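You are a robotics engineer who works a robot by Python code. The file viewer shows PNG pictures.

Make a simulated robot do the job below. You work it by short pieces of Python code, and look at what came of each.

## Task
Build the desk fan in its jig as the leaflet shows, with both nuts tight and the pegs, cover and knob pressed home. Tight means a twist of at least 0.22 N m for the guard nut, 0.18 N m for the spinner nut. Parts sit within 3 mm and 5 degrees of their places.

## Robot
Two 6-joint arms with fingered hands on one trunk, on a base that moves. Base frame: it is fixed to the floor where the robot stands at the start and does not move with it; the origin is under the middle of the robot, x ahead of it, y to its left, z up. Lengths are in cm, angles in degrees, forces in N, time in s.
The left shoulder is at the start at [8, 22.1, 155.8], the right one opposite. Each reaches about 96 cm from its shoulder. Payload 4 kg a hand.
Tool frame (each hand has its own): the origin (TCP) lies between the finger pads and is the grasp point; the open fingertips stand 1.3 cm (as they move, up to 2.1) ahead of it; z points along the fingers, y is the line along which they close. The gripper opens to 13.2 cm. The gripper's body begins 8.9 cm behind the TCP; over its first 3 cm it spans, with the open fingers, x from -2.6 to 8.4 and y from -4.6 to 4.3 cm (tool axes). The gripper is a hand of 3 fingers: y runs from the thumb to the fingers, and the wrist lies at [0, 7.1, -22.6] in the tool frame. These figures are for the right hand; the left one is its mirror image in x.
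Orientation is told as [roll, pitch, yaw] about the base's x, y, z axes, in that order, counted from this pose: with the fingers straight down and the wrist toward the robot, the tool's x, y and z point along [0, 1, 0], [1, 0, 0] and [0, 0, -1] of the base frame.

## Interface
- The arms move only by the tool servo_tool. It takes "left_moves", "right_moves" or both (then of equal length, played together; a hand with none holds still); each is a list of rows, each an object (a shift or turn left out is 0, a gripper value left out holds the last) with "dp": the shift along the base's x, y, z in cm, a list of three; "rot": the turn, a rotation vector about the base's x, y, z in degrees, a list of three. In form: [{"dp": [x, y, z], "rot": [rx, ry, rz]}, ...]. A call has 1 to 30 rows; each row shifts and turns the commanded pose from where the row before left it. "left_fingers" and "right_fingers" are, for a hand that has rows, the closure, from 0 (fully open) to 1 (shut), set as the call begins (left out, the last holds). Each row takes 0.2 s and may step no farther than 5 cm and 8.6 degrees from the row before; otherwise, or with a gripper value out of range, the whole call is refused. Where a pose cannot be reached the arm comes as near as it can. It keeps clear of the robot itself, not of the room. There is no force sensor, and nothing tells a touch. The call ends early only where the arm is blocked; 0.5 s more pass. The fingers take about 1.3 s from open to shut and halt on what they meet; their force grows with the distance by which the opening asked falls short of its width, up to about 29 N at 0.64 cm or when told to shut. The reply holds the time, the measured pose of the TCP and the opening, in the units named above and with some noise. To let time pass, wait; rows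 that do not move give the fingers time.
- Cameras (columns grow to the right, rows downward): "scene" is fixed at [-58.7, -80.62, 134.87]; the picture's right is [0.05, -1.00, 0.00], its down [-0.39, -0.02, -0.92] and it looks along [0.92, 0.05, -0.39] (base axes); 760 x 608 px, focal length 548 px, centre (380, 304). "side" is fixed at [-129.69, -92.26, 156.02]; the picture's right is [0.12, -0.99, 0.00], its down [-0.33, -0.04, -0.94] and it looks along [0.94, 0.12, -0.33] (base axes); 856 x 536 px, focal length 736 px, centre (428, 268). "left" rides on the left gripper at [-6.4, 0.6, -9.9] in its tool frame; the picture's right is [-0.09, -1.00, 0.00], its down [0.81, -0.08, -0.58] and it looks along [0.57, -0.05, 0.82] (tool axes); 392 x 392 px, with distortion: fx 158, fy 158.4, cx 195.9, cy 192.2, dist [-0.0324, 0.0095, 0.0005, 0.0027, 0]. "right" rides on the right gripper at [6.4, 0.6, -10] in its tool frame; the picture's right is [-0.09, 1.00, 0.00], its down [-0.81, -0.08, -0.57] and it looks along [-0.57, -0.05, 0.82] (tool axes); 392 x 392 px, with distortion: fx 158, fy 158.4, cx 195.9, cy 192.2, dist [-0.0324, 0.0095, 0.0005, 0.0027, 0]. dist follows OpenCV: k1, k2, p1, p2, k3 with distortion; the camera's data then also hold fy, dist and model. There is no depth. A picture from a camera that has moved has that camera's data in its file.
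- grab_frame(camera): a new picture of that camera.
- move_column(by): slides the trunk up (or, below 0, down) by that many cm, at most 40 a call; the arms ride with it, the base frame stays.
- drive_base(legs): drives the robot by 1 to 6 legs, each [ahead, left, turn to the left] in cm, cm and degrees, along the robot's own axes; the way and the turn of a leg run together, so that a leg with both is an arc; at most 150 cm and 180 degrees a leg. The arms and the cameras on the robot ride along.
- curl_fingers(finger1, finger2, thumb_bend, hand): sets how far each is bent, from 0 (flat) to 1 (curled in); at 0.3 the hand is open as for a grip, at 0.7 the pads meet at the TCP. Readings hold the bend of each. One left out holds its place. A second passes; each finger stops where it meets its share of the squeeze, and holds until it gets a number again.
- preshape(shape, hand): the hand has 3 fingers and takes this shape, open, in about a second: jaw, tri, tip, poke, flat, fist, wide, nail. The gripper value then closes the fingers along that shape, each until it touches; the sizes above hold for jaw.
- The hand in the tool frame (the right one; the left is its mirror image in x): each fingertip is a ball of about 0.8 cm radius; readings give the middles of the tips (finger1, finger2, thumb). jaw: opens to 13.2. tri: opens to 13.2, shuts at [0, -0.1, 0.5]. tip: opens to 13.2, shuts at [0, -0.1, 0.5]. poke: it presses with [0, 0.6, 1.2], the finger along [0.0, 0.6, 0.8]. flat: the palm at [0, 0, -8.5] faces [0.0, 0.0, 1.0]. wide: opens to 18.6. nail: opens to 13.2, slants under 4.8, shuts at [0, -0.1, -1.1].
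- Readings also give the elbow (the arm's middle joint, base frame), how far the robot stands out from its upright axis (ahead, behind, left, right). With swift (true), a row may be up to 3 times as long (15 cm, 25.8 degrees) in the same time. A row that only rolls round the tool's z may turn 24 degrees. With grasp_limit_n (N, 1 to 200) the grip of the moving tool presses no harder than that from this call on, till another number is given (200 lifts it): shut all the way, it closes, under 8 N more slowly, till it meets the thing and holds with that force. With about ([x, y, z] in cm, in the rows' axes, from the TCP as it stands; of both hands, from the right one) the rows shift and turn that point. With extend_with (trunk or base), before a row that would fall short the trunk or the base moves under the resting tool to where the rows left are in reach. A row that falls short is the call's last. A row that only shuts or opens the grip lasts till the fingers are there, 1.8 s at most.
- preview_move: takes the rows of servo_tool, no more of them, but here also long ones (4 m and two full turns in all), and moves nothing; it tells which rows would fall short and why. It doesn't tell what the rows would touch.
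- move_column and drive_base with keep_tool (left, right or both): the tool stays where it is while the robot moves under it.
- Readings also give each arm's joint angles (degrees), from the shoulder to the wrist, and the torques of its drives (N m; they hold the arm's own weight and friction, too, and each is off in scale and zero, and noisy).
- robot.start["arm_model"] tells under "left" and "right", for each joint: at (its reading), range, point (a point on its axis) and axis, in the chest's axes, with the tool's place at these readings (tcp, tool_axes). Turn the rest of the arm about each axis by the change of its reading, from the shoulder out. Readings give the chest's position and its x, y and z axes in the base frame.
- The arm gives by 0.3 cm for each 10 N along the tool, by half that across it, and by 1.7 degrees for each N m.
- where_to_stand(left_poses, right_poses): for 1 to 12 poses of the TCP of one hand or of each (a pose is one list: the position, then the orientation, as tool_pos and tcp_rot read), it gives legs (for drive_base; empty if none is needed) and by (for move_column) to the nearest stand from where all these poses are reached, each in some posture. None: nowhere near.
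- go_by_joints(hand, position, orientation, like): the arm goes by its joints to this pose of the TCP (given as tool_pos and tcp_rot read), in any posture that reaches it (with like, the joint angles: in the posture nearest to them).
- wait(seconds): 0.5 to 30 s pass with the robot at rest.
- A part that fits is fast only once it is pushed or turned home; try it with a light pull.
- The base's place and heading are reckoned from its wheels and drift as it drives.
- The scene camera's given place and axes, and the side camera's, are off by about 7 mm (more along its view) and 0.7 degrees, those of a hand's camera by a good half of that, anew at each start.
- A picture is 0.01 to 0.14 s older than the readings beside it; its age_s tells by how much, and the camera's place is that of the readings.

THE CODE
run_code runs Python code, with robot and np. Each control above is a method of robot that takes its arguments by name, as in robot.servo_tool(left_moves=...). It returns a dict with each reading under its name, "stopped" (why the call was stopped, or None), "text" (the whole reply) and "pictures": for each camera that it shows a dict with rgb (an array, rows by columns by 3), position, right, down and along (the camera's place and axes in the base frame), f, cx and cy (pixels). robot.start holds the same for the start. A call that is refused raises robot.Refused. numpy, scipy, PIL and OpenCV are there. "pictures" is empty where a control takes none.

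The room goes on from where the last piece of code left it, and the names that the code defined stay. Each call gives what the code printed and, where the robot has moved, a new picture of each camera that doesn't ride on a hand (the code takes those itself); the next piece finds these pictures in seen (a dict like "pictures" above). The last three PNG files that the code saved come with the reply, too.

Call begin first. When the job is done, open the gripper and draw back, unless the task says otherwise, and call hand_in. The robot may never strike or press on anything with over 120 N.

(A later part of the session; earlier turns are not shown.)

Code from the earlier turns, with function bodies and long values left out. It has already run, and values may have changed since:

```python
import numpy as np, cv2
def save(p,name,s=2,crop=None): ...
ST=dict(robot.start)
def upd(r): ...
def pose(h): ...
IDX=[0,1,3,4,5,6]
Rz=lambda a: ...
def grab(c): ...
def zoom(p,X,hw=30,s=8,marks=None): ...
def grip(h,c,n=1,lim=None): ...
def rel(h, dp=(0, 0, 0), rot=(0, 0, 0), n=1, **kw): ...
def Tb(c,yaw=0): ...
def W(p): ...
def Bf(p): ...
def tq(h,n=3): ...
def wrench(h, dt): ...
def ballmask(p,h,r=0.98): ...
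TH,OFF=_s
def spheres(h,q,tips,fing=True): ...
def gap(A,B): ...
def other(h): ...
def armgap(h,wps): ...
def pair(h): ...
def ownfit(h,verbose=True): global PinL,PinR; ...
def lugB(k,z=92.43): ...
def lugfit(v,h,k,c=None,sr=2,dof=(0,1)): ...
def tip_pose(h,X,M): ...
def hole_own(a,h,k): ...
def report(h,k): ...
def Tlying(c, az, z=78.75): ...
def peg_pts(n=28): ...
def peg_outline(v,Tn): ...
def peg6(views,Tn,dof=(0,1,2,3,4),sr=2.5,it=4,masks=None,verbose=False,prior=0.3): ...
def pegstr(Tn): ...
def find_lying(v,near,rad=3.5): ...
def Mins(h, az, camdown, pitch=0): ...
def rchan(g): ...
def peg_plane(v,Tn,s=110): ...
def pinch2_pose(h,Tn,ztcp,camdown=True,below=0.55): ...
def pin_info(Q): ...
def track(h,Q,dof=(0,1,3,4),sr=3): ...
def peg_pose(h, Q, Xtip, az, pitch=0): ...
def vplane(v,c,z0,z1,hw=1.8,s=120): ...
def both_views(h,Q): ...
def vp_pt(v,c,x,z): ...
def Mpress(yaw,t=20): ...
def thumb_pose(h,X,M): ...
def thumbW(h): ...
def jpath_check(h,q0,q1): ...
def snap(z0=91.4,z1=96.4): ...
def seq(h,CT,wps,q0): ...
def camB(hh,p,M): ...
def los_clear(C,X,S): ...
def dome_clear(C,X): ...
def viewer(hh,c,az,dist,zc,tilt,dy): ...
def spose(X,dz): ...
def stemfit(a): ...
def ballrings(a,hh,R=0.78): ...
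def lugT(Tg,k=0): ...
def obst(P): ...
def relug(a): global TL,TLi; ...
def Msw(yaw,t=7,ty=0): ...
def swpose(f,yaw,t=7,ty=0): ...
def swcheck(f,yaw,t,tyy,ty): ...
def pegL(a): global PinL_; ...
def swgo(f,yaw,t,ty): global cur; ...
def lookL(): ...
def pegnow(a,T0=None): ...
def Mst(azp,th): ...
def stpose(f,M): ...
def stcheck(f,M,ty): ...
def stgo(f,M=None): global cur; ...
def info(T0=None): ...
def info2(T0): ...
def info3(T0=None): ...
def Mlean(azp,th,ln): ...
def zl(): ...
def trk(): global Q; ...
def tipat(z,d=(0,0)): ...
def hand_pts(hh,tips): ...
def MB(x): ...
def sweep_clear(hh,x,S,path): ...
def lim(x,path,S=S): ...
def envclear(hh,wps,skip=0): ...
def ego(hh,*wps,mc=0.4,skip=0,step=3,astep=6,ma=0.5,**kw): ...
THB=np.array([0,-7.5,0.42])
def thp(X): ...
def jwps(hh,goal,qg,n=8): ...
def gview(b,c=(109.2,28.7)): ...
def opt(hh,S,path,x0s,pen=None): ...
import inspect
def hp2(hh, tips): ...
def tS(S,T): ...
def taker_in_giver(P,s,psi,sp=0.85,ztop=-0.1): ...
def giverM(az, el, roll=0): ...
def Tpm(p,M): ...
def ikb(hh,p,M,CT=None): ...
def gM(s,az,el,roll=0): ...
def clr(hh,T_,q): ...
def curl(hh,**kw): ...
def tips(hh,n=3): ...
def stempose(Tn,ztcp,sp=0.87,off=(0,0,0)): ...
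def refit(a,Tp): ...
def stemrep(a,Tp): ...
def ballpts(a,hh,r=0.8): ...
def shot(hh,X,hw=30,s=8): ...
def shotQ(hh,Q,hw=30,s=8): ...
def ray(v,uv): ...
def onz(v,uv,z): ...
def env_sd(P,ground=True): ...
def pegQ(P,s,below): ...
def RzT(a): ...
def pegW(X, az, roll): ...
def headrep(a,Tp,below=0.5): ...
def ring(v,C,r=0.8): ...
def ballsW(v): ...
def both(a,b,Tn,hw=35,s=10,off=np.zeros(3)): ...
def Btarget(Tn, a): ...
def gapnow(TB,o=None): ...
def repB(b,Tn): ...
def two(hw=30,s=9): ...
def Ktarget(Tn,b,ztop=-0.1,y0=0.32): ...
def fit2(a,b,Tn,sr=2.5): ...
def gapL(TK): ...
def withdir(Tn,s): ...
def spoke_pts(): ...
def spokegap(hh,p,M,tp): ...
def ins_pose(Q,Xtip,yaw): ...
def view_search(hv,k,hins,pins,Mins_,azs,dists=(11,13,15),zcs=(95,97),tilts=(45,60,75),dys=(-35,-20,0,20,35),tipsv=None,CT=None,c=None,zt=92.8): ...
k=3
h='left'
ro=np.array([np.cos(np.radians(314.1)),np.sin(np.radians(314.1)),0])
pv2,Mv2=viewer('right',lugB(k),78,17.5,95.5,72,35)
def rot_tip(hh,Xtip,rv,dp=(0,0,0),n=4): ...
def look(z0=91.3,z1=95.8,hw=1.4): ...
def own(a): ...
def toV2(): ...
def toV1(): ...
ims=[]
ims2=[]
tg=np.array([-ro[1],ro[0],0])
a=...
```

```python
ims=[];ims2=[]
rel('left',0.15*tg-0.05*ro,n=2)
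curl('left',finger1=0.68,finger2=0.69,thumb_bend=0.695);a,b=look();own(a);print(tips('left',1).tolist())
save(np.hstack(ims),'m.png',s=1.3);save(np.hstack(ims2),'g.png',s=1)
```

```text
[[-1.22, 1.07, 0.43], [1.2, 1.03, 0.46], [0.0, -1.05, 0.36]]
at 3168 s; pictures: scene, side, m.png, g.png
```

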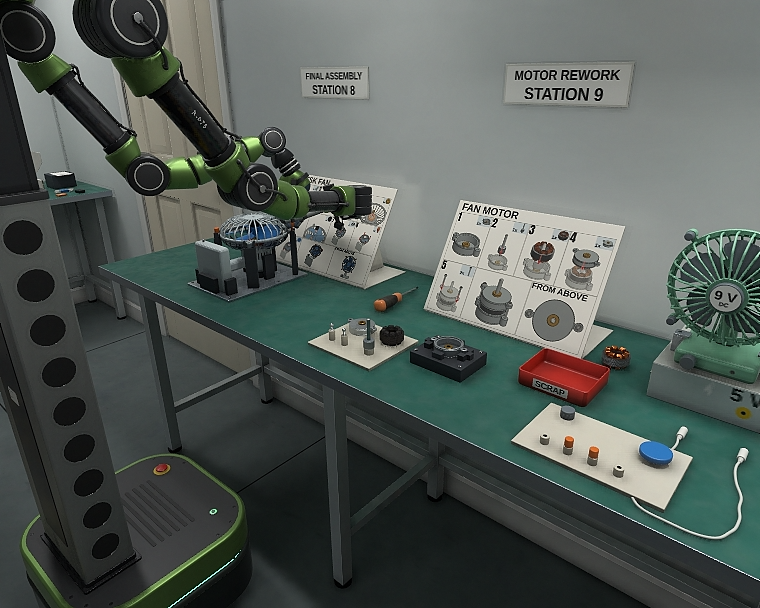

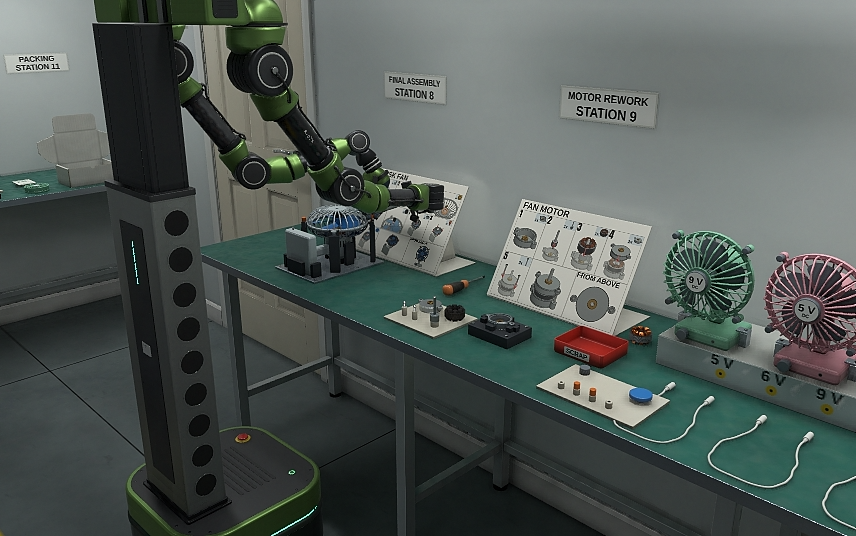

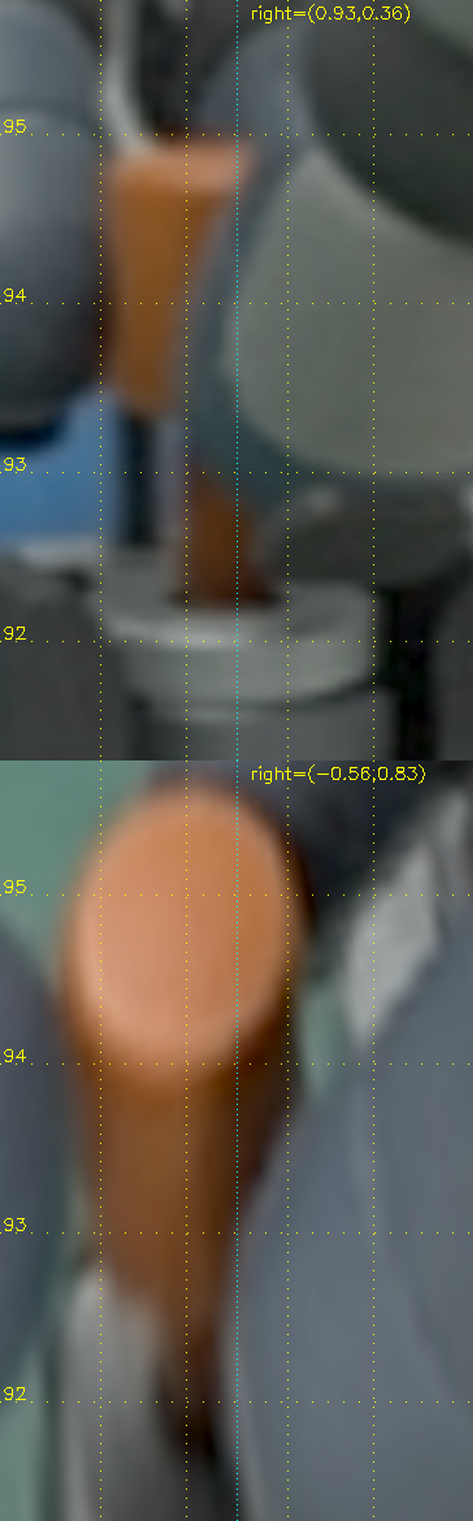

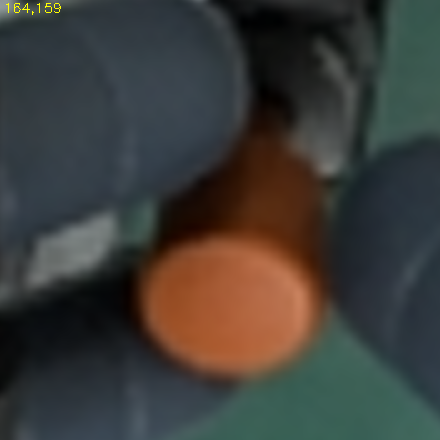

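```python
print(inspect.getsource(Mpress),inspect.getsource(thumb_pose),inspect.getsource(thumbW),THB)
def Mdir(az,pitch,roll):
    # hand z to azimuth az, pitched down; roll 0: x (tool) up, y horizontal
    z=np.array([np.cos(np.radians(az))*np.cos(np.radians(pitch)),np.sin(np.radians(az))*np.cos(np.radians(pitch)),-np.sin(np.radians(pitch))]);x=np.array([0,0,1.])-z*z[2];x/=np.linalg.norm(x)
    return Rz(TH)@np.c_[x,np.cross(z,x),z]@Rz(roll)
OPEN=[[1.2,7.4,.5],[-1.2,7.4,.5],[0,-7.5,.4]]
def press_search(hp,X,azs,pitches,rolls,holder=None,tipsp=OPEN,CT=None):
    ho=other(hp)
    if holder is None: holder=(Tpm(*pose(ho)),ST[ho+'_fingertips'],ST[ho+'_joint angles'])
    Sh=tS(hp2(ho,holder[1]),holder[0]);Sa=spheres(ho,holder[2],holder[1])[:-36];res=[]
    for az in azs:
        for pitch in pitches:
            for roll in rolls:
                M=Mdir(az,pitch,roll);p=W(X)-M@np.array(tipsp[2]);S=tS(hp2(hp,tipsp),Tpm(p,M));g=gap(Sh,S)
                if g<-0.15: continue
                Sx=hand_pts(hp,tipsp)[3:];ce=(env_sd((p+Sx[:,:3]@M.T-OFF)@Rz(TH))-Sx[:,3]).min()
                if ce<0.3: continue
                q,e,m=ikb(hp,p,M,CT)
                if e>0.1 or m<8: continue
                A_=spheres(hp,q,tipsp)[:-54];PB=(A_[:,:3]-OFF)@Rz(TH);ok=PB[:,0]>66;ca=(env_sd(PB[ok])-A_[ok,3]).min();ga=gap(Sa,spheres(hp,q,tipsp))
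                if ca<1 or ga<1: continue
                res.append((az,pitch,roll,round(float(g),2),round(float(ce),1),round(float(ga),1),round(float(m)),q[IDX].round(0).tolist()))
    return res
Xp=np.array([*lugB(k)[:2],95.35])+0.15*ro
res=press_search('right',Xp,(35,45,55,65,75),(25,35,45,55),(-90,-60,-30,0,30,60,90))
for r in sorted(res,key=lambda r:-r[3])[:30]: print(r)
```

```text
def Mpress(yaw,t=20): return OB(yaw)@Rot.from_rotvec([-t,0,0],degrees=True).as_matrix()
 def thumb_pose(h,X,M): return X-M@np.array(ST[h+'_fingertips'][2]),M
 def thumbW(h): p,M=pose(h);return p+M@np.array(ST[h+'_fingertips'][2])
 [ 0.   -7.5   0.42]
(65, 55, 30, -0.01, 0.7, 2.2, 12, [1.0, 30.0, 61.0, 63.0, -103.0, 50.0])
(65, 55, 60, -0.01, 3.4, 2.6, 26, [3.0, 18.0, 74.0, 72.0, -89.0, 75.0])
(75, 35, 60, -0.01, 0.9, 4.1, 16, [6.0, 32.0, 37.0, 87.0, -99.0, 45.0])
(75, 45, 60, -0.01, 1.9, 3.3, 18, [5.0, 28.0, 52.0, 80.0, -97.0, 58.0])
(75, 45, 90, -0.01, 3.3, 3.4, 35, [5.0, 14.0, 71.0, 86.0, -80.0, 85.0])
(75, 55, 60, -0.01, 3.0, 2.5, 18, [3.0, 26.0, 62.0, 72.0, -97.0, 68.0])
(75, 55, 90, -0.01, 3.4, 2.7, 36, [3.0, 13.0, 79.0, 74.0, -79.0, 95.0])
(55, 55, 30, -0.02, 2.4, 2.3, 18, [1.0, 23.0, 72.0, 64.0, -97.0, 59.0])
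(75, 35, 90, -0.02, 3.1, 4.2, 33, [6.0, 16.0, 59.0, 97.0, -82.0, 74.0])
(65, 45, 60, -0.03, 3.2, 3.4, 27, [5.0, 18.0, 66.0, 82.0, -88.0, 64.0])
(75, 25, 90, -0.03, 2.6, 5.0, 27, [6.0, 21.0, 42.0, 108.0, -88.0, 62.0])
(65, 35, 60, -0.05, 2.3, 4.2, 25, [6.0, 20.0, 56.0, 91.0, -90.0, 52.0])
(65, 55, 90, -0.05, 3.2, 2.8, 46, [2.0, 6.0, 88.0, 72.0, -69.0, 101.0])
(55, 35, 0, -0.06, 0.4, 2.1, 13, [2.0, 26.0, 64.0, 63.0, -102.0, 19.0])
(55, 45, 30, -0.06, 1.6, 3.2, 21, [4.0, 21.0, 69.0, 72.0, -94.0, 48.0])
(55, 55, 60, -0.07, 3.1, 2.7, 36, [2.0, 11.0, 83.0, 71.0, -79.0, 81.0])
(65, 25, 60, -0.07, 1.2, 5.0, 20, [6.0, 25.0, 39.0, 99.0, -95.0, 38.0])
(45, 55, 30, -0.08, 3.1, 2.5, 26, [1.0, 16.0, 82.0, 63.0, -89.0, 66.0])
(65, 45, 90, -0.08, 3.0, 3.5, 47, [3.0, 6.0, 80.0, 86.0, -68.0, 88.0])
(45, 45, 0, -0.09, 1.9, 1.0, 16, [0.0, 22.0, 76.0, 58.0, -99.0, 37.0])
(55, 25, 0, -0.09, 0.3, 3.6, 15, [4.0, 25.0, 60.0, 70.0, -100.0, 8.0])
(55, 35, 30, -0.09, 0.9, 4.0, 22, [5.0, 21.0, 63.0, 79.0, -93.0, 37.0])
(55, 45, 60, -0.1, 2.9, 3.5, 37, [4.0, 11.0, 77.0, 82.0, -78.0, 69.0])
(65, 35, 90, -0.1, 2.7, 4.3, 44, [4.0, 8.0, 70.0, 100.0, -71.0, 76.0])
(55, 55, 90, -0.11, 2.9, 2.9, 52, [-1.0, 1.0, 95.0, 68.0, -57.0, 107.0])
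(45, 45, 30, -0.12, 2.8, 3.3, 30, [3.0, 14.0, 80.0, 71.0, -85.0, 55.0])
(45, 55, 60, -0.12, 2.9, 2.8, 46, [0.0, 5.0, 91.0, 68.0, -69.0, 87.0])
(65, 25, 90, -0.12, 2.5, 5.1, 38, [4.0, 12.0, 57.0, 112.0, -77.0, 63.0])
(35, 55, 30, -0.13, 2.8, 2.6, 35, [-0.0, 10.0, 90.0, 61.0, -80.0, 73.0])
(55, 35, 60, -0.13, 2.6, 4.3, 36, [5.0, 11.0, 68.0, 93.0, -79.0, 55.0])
at 3168 s; pictures: none, as the robot has not moved
```

```python
FOLD=[[1.2,2.2,.55],[-1.2,2.2,.55],[0,-7.5,.4]]
Xp=np.array([*lugB(k)[:2],95.5])+0.15*ro
res=press_search('right',Xp,(30,38,46,54),(30,38,46,54),(-30,-15,0,15),tipsp=FOLD)
def dn(r):
    d=Mdir(*r[:3]).T@[0,0,-1.];ax=np.array([0,-0.17,0.985]);pad=np.array([0,0.985,0.17]);return round(float((d@ax-d@pad)*0.707),2)
for r in sorted(res,key=lambda r:-r[3]): print(r,dn(r))
```

```text
(54, 46, 15, 0.01, 3.3, 2.7, 15, [2.0, 25.0, 68.0, 64.0, -100.0, 40.0]) 0.27
(54, 54, 15, 0.01, 3.5, 1.9, 13, [0.0, 27.0, 69.0, 59.0, -102.0, 48.0]) 0.34
(46, 54, 15, -0.0, 3.3, 2.0, 18, [0.0, 21.0, 77.0, 59.0, -97.0, 54.0]) 0.34
(54, 38, 0, -0.01, 3.2, 1.7, 13, [2.0, 26.0, 67.0, 62.0, -102.0, 23.0]) 0.35
(54, 38, 15, -0.03, 3.1, 3.4, 17, [4.0, 23.0, 66.0, 70.0, -98.0, 32.0]) 0.19
(38, 54, 15, -0.04, 3.1, 2.1, 24, [-0.0, 17.0, 84.0, 58.0, -91.0, 61.0]) 0.34
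(46, 46, 15, -0.04, 3.1, 2.8, 21, [2.0, 19.0, 77.0, 64.0, -94.0, 46.0]) 0.27
(54, 30, 0, -0.04, 3.0, 2.9, 15, [3.0, 25.0, 64.0, 67.0, -100.0, 15.0]) 0.29
(54, 30, 15, -0.05, 2.9, 4.1, 18, [5.0, 23.0, 61.0, 75.0, -97.0, 23.0]) 0.11
(38, 46, 0, -0.07, 3.0, 1.1, 21, [-0.0, 18.0, 83.0, 57.0, -94.0, 44.0]) 0.41
(46, 38, 0, -0.07, 3.0, 1.9, 18, [2.0, 20.0, 75.0, 62.0, -97.0, 30.0]) 0.35
(46, 38, 15, -0.08, 2.9, 3.5, 24, [3.0, 17.0, 75.0, 70.0, -91.0, 38.0]) 0.19
(38, 46, 15, -0.09, 2.9, 2.9, 28, [1.0, 14.0, 84.0, 63.0, -87.0, 52.0]) 0.27
(30, 54, 15, -0.1, 2.9, 2.2, 30, [-1.0, 12.0, 91.0, 56.0, -85.0, 67.0]) 0.34
(46, 30, 0, -0.1, 2.7, 3.0, 21, [3.0, 18.0, 74.0, 68.0, -94.0, 21.0]) 0.29
(46, 30, 15, -0.11, 2.6, 4.1, 25, [5.0, 16.0, 71.0, 76.0, -90.0, 28.0]) 0.11
(38, 38, 0, -0.12, 2.7, 2.1, 25, [1.0, 15.0, 83.0, 62.0, -90.0, 36.0]) 0.35
(38, 38, 15, -0.13, 2.6, 3.6, 31, [3.0, 12.0, 83.0, 69.0, -84.0, 43.0]) 0.19
(30, 46, 0, -0.14, 2.8, 1.3, 27, [-1.0, 13.0, 89.0, 55.0, -88.0, 50.0]) 0.41
(38, 30, -15, -0.15, 2.5, 1.2, 24, [1.0, 15.0, 85.0, 58.0, -91.0, 20.0]) 0.47
at 3168 s; pictures: none, as the robot has not moved
```

```python
ims=[];ims2=[]
a,b=look();toV2();a,b=look();own(a);print(tips('left',1).tolist())
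save(np.hstack(ims),'m.png',s=1.2)
MPs=Mdir(55,46,20)
pS=W(Xp+[0,0,0.6])-MPs@THB
g1=(pS-MPs@[0,0,12],MPs);qg=ikb('right',*g1)[0];print(Bf(g1[0]),qg)
ego('right',(pv2-Mv2@[0,0,9],Mv2),mc=1.2,ma=1.0)
w=jwps('right',g1,qg,n=10);print(envclear('right',w),armgap('right',w))
```

```text
hand 4.10 arm 5.78 margin 6 err 0.00 gap 1.7
[[-1.22, 1.07, 0.43], [1.2, 1.03, 0.46], [-0.01, -1.06, 0.48]]
[104.868   9.78  103.252] [  10.705   18.799    0.      91.221   72.143 -112.776   57.539]
hand 6.25 arm 12.12 margin 6 err 0.00 gap 1.8
(9.3, 13.26, 2, 0.0) 3.6187051476076335
at 3174 s; pictures: scene, side, m.png
```

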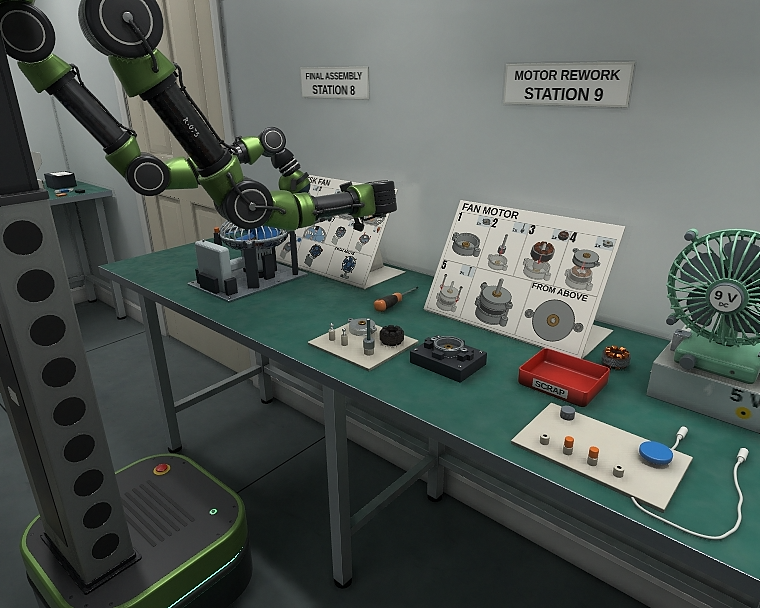

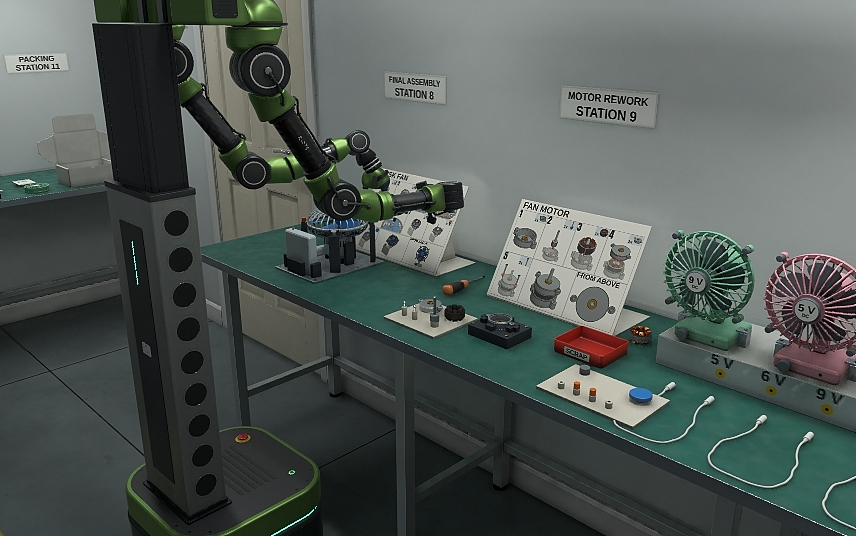

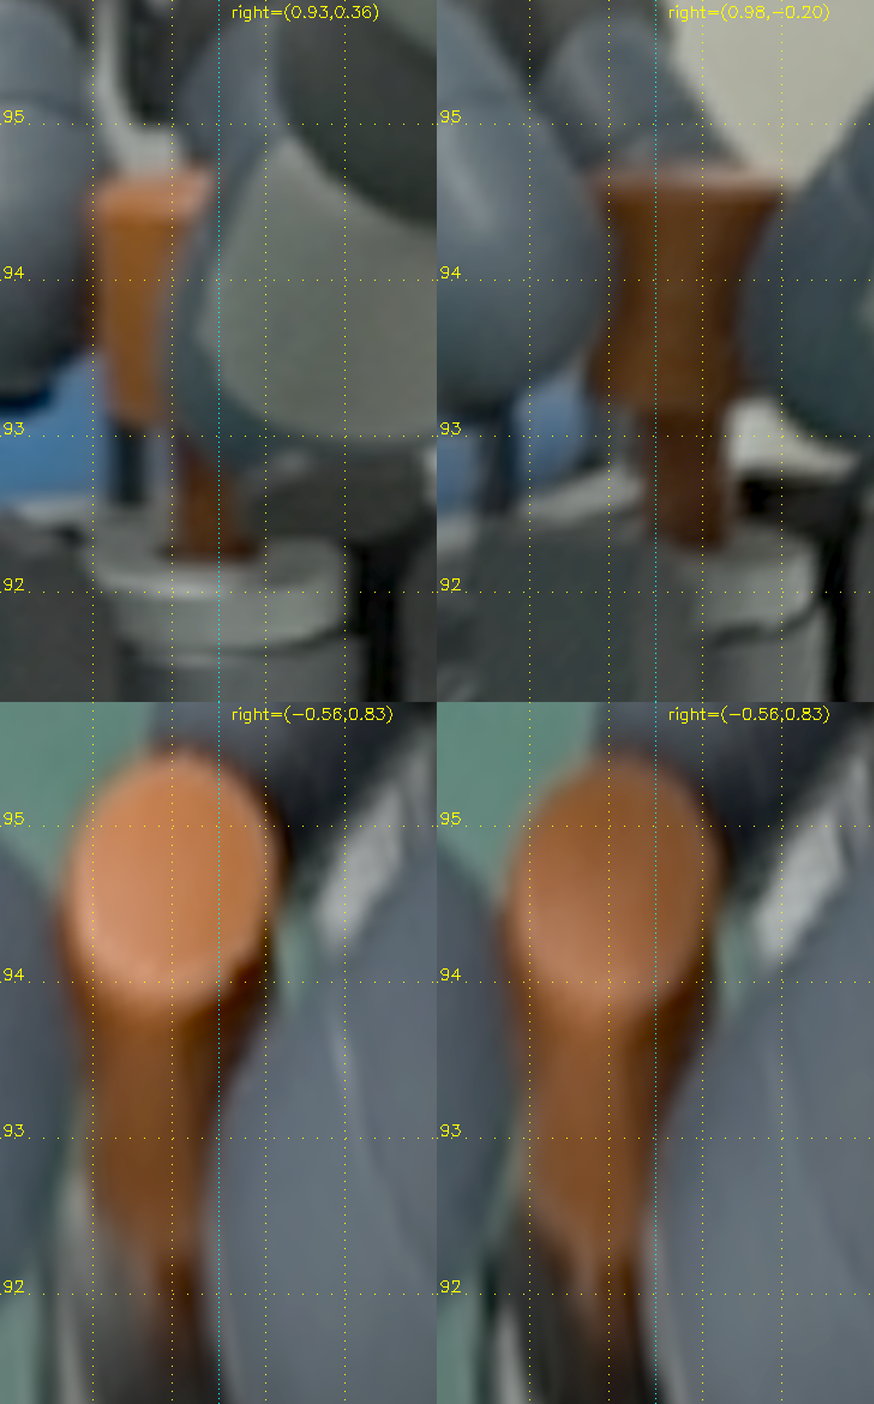

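```python
ego('right',(pv2,Mv2),mc=1.2,ma=1.0)
ims=[];ims2=[]
curl('left',finger1=0.676,finger2=0.676,thumb_bend=0.686);upd(robot.wait(seconds=0.5));a,b=look();own(a);print(tips('left',1).tolist())
upd(robot.wait(seconds=2));a,b=look();own(a)
save(np.hstack(ims),'m.png',s=1.2);save(np.hstack(ims2),'g.png',s=1)
```

```text
hand 4.64 arm 12.69 margin 6 err 0.00 gap 1.7
[[-1.22, 1.3, 0.61], [1.28, 1.27, 0.46], [-0.06, -1.12, 0.34]]
at 3181 s; pictures: scene, side, m.png, g.png
```

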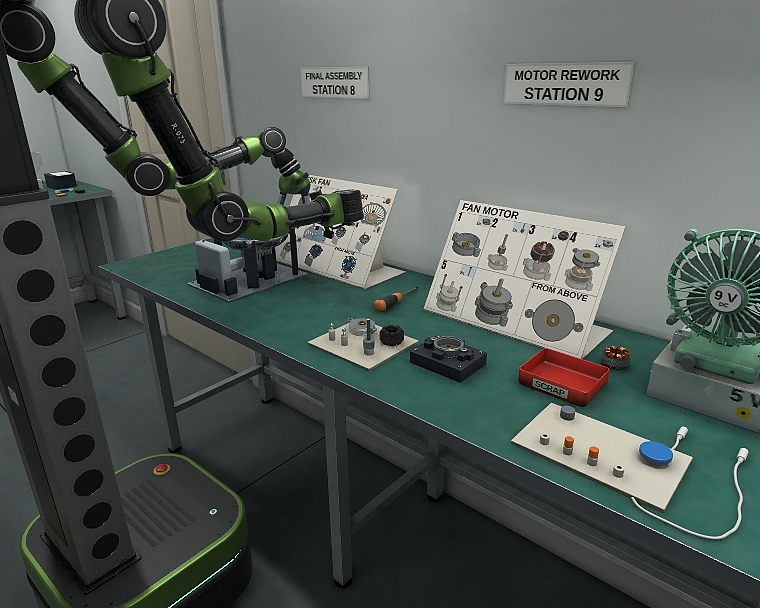

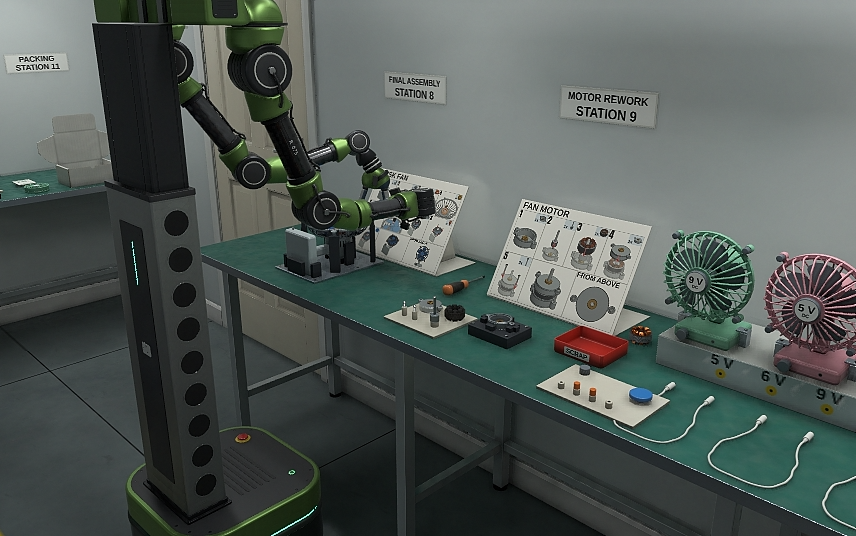

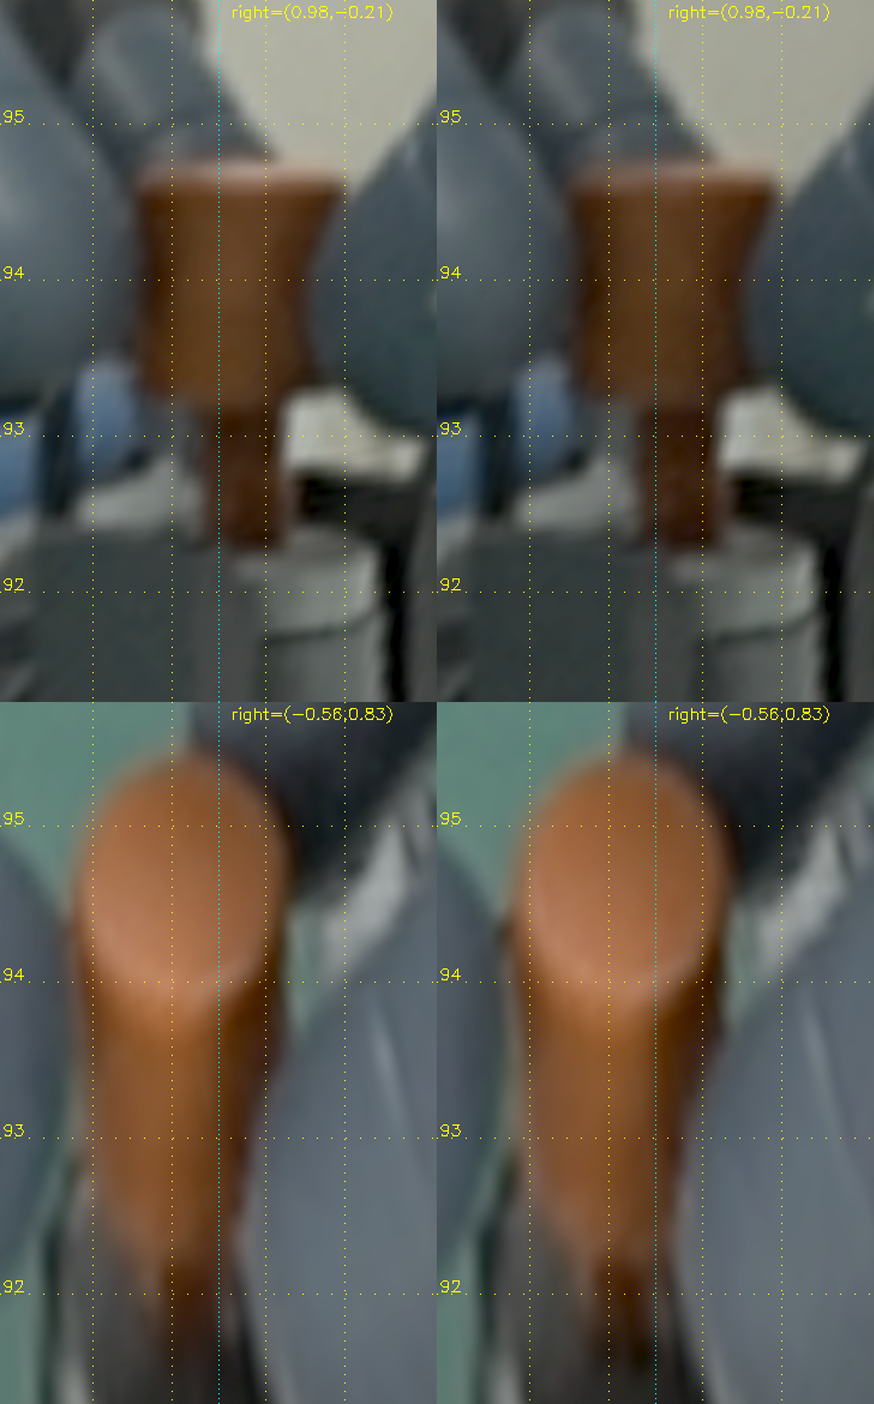

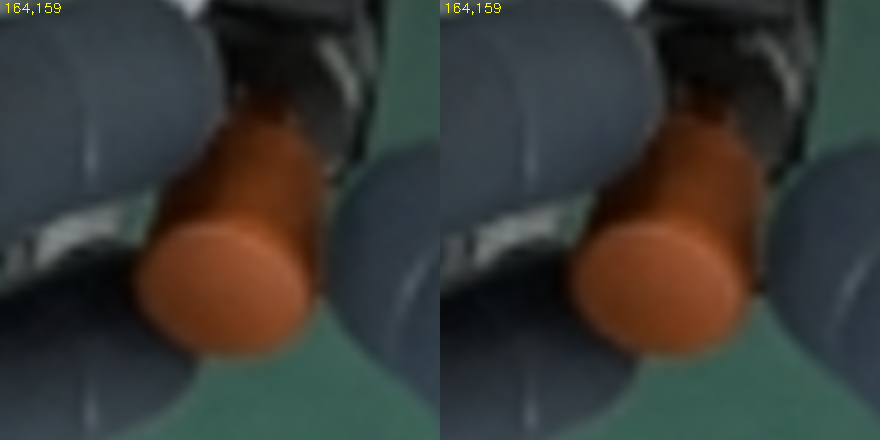

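```python
ims=[];ims2=[]
curl('left',finger1=0.662,finger2=0.662,thumb_bend=0.665);upd(robot.wait(seconds=0.5));a,b=look();own(a);print(tips('left',1).tolist(),spokegap('left',*pose('left'),ST['left_fingertips']))
save(np.hstack(ims),'m.png',s=1.2);save(np.hstack(ims2),'g.png',s=1)
```

```text
[[-1.2, 1.42, 0.51], [1.21, 1.5, 0.54], [-0.01, -1.47, 0.43]] 0.21976550446283108
at 3183 s; pictures: scene, side, m.png, g.png
```

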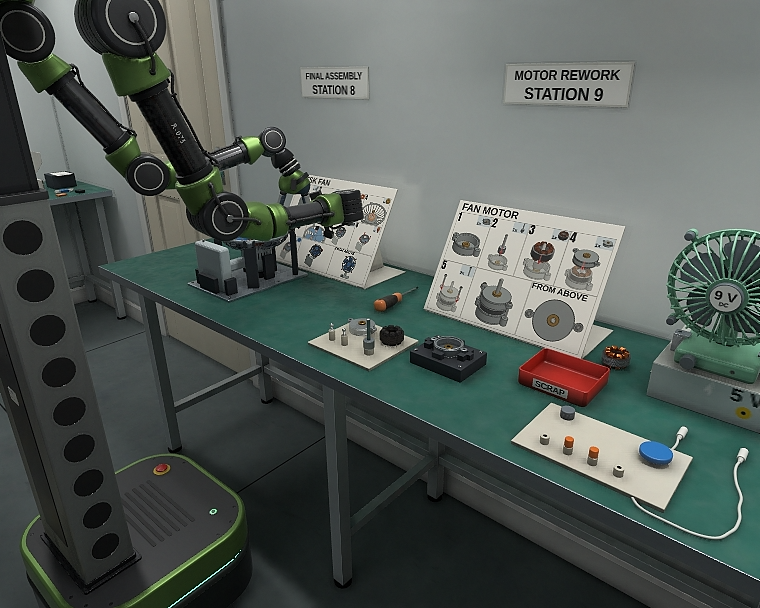

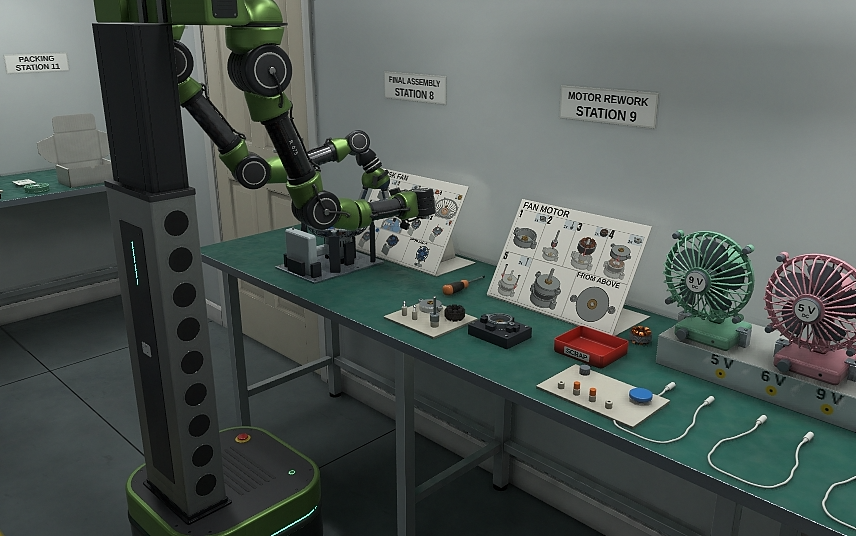

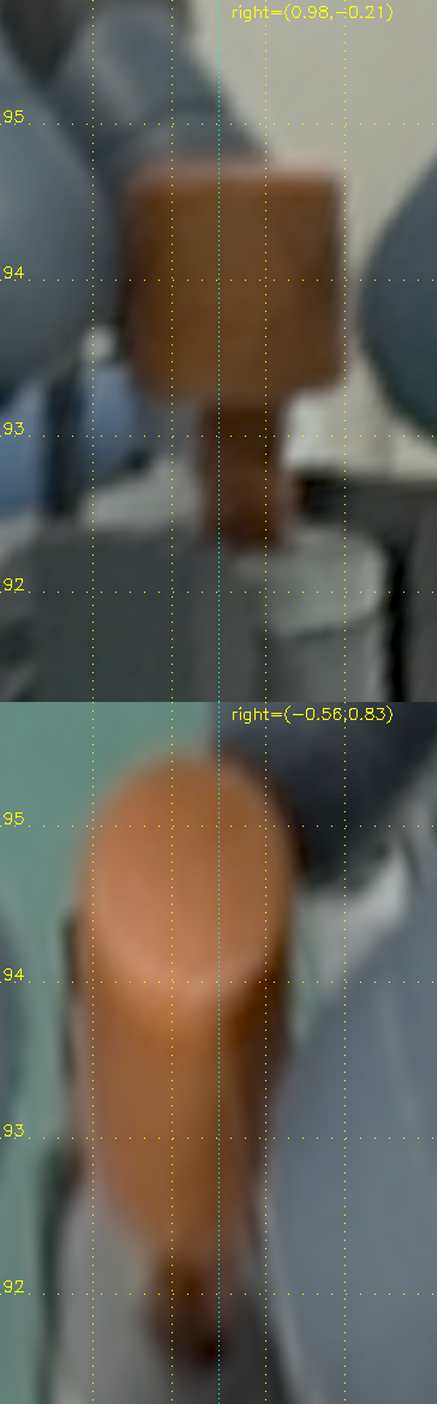

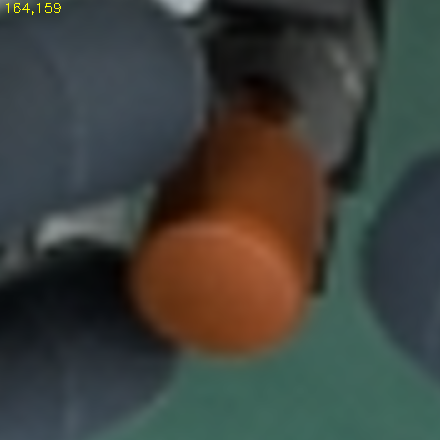

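```python
rel('left',(0,0,1.5),n=5);rel('left',(0,0,5),n=4)
grip('left',0.0,n=2,lim=200)
a,b=pair('left')
def findpeg(views,k,z=94.7):
    return peg6(views,Tb([*lugB(k)[:2],z]),dof=(0,1,2,3,4),sr=4,it=5,masks=[ballmask(v,v['h'],0.9) for v in views],verbose=True,prior=0.5)
Tn=findpeg([a,b],k);print(Bf(Tn[:3,3]),lugB(k))
save(both(a,b,Tn,hw=30,s=10),'m.png',s=1)
for yaw in (100,115,134):
    MP=Mpress(yaw);w=[thumb_pose('left',Tn[:3,3]+[0,0,z],MP) for z in (5,0.8,-0.4)]
    print(yaw,envclear('left',w,skip=5),armgap('left',w))
```

```text
peg head centre [105.13  22.32  94.11] stem az 41.2 el -87.4 n 93 med 0.23
[105.108  22.301  94.742] [104.997  22.509  92.43 ]
100 (2.01, 12.77, 8, 0.0) 0.23534917722891247
115 (1.69, 12.71, 11, 0.0) 0.4412991597569518
134 (1.57, 12.68, 13, 0.0) 0.7245484153385184
at 3188 s; pictures: scene, side, m.png
```

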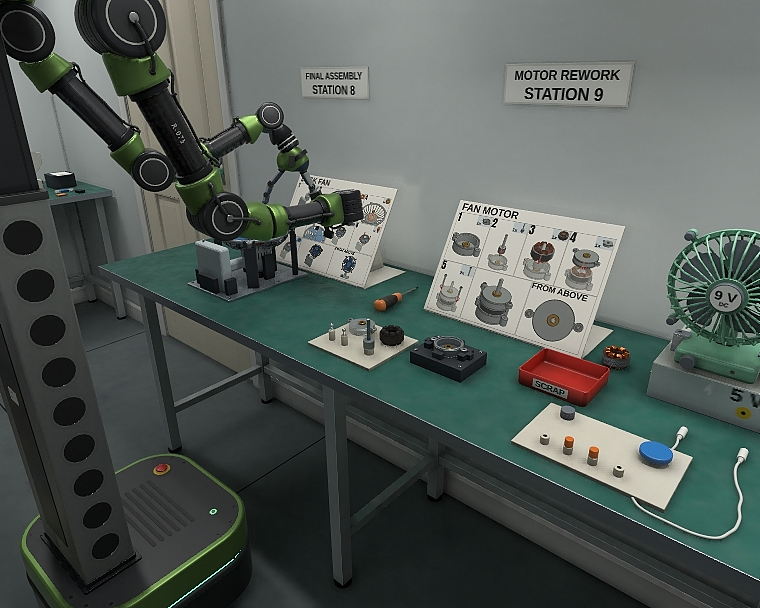

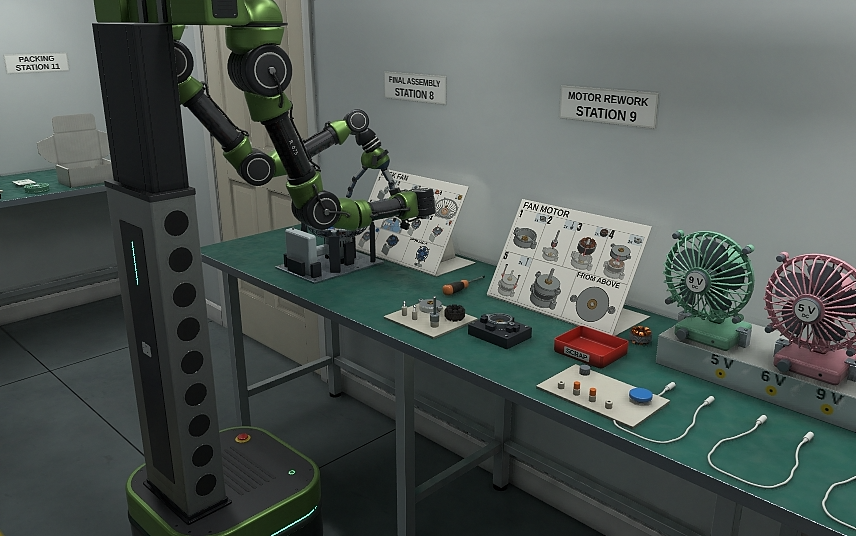

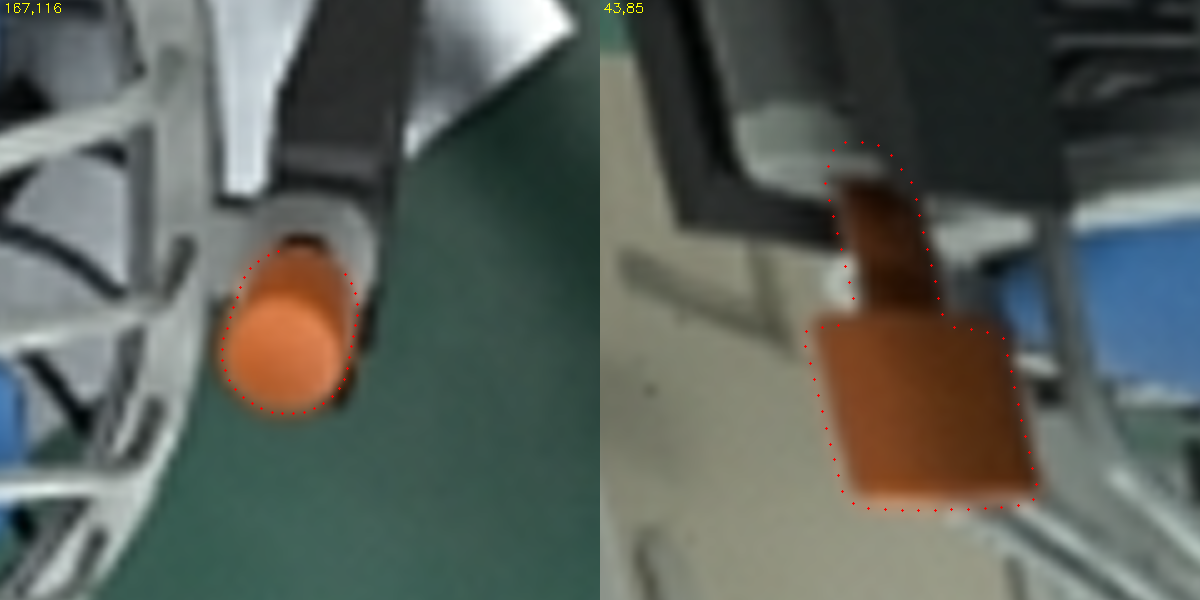

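```python
ego('right',(pv2-Mv2@[0,0,2.5],Mv2),mc=1.2,ma=0.3)
MP=Mpress(134);Xt=Tn[:3,3].copy()
ego('left',thumb_pose('left',Xt+[0,0,5],MP),thumb_pose('left',Xt+[0,0,1.25],MP),skip=5,mc=1,ma=1,step=2,astep=5)
def look2(z0=91.5,z1=97.2,hw=1.8,c=None):
    a,b=pair(h);c=lugB(k) if c is None else c;ims.append(np.hstack([vplane(v,c,z0,z1,hw=hw,s=100) for v in (b,a)]));return a,b
ims=[];a,b=look2();print(Bf(thumbW(h)))
save(np.hstack(ims),'m.png',s=1.4);save(zoom(a,Xt,hw=30,s=10,marks=ring(a,thumbW(h))),'g.png',s=1)
```

```text
hand 5.69 arm 13.41 margin 6 err 0.00 gap 3.1
hand 3.22 arm 13.69 margin 13 err 0.00 gap 2.2
[105.122  22.344  95.848]
at 3191 s; pictures: scene, side, m.png, g.png
```

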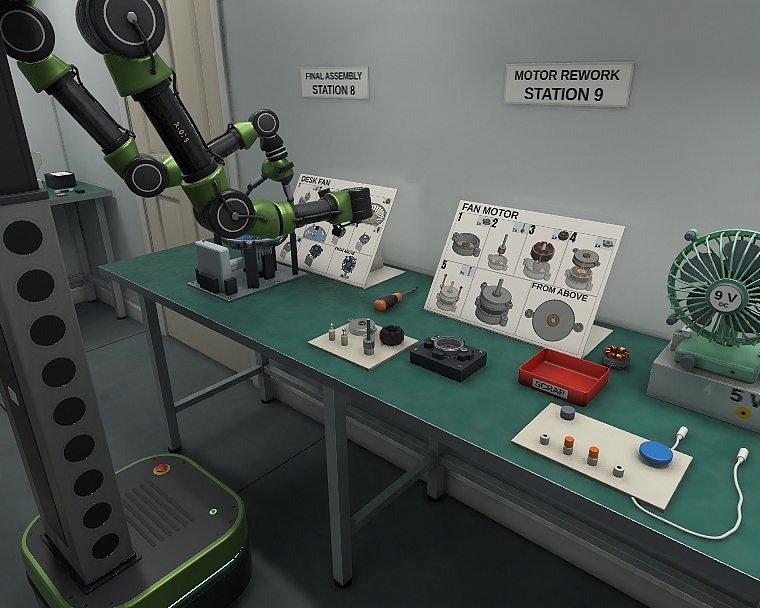

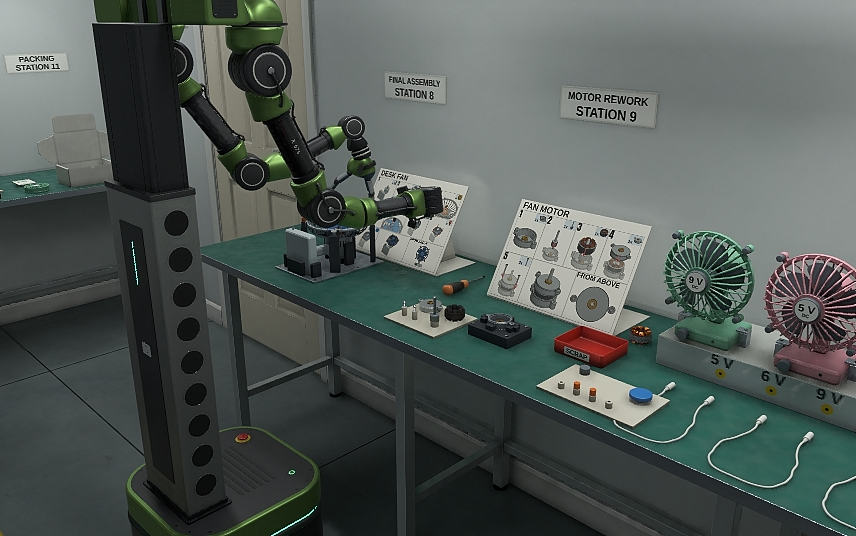

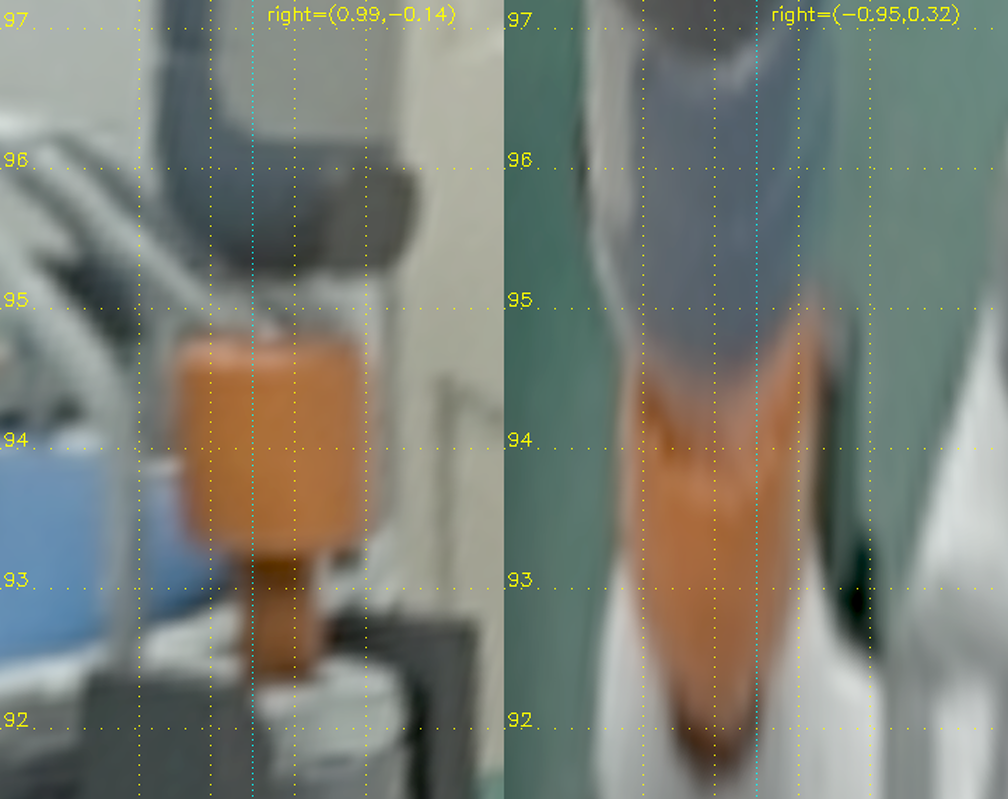

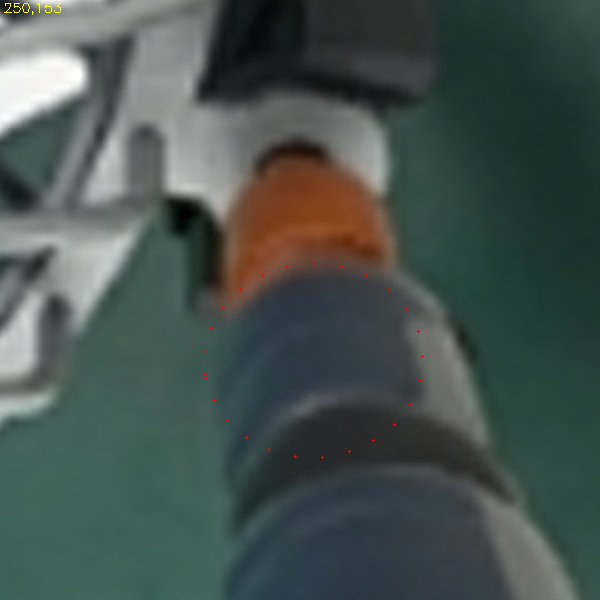

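```python
t0=tq(h,3);ims=[]
def pstep(dz,dxy=(0,0),pic=True,c=None):
    rel(h,(dxy[0],dxy[1],dz),n=2);w_=wrench(h,tq(h,2)-t0);print(w_,Bf(thumbW(h)).round(2))
    if pic: b=grab(other(h));ims.append(vplane(b,lugB(k) if c is None else c,91.5,96.5,hw=1.5,s=90))
    return w_
for i in range(5):
    w_=pstep(-0.17)
    if w_[2]>3.5: break
save(np.hstack(ims),'m.png',s=1.2)
```

```text
[-0.2   0.08  0.73 -0.08] [105.06  22.53  95.77]
[-0.03  0.17 -0.13 -0.04] [105.2  22.4  95.6]
[-0.22 -0.07  0.69 -0.06] [105.25  22.21  95.45]
[ 0.62 -0.48  2.43 -0.09] [105.19  22.49  95.42]
[ 0.88 -0.59  1.43 -0.07] [105.17  22.32  94.99]
at 3202 s; pictures: scene, side, m.png
```

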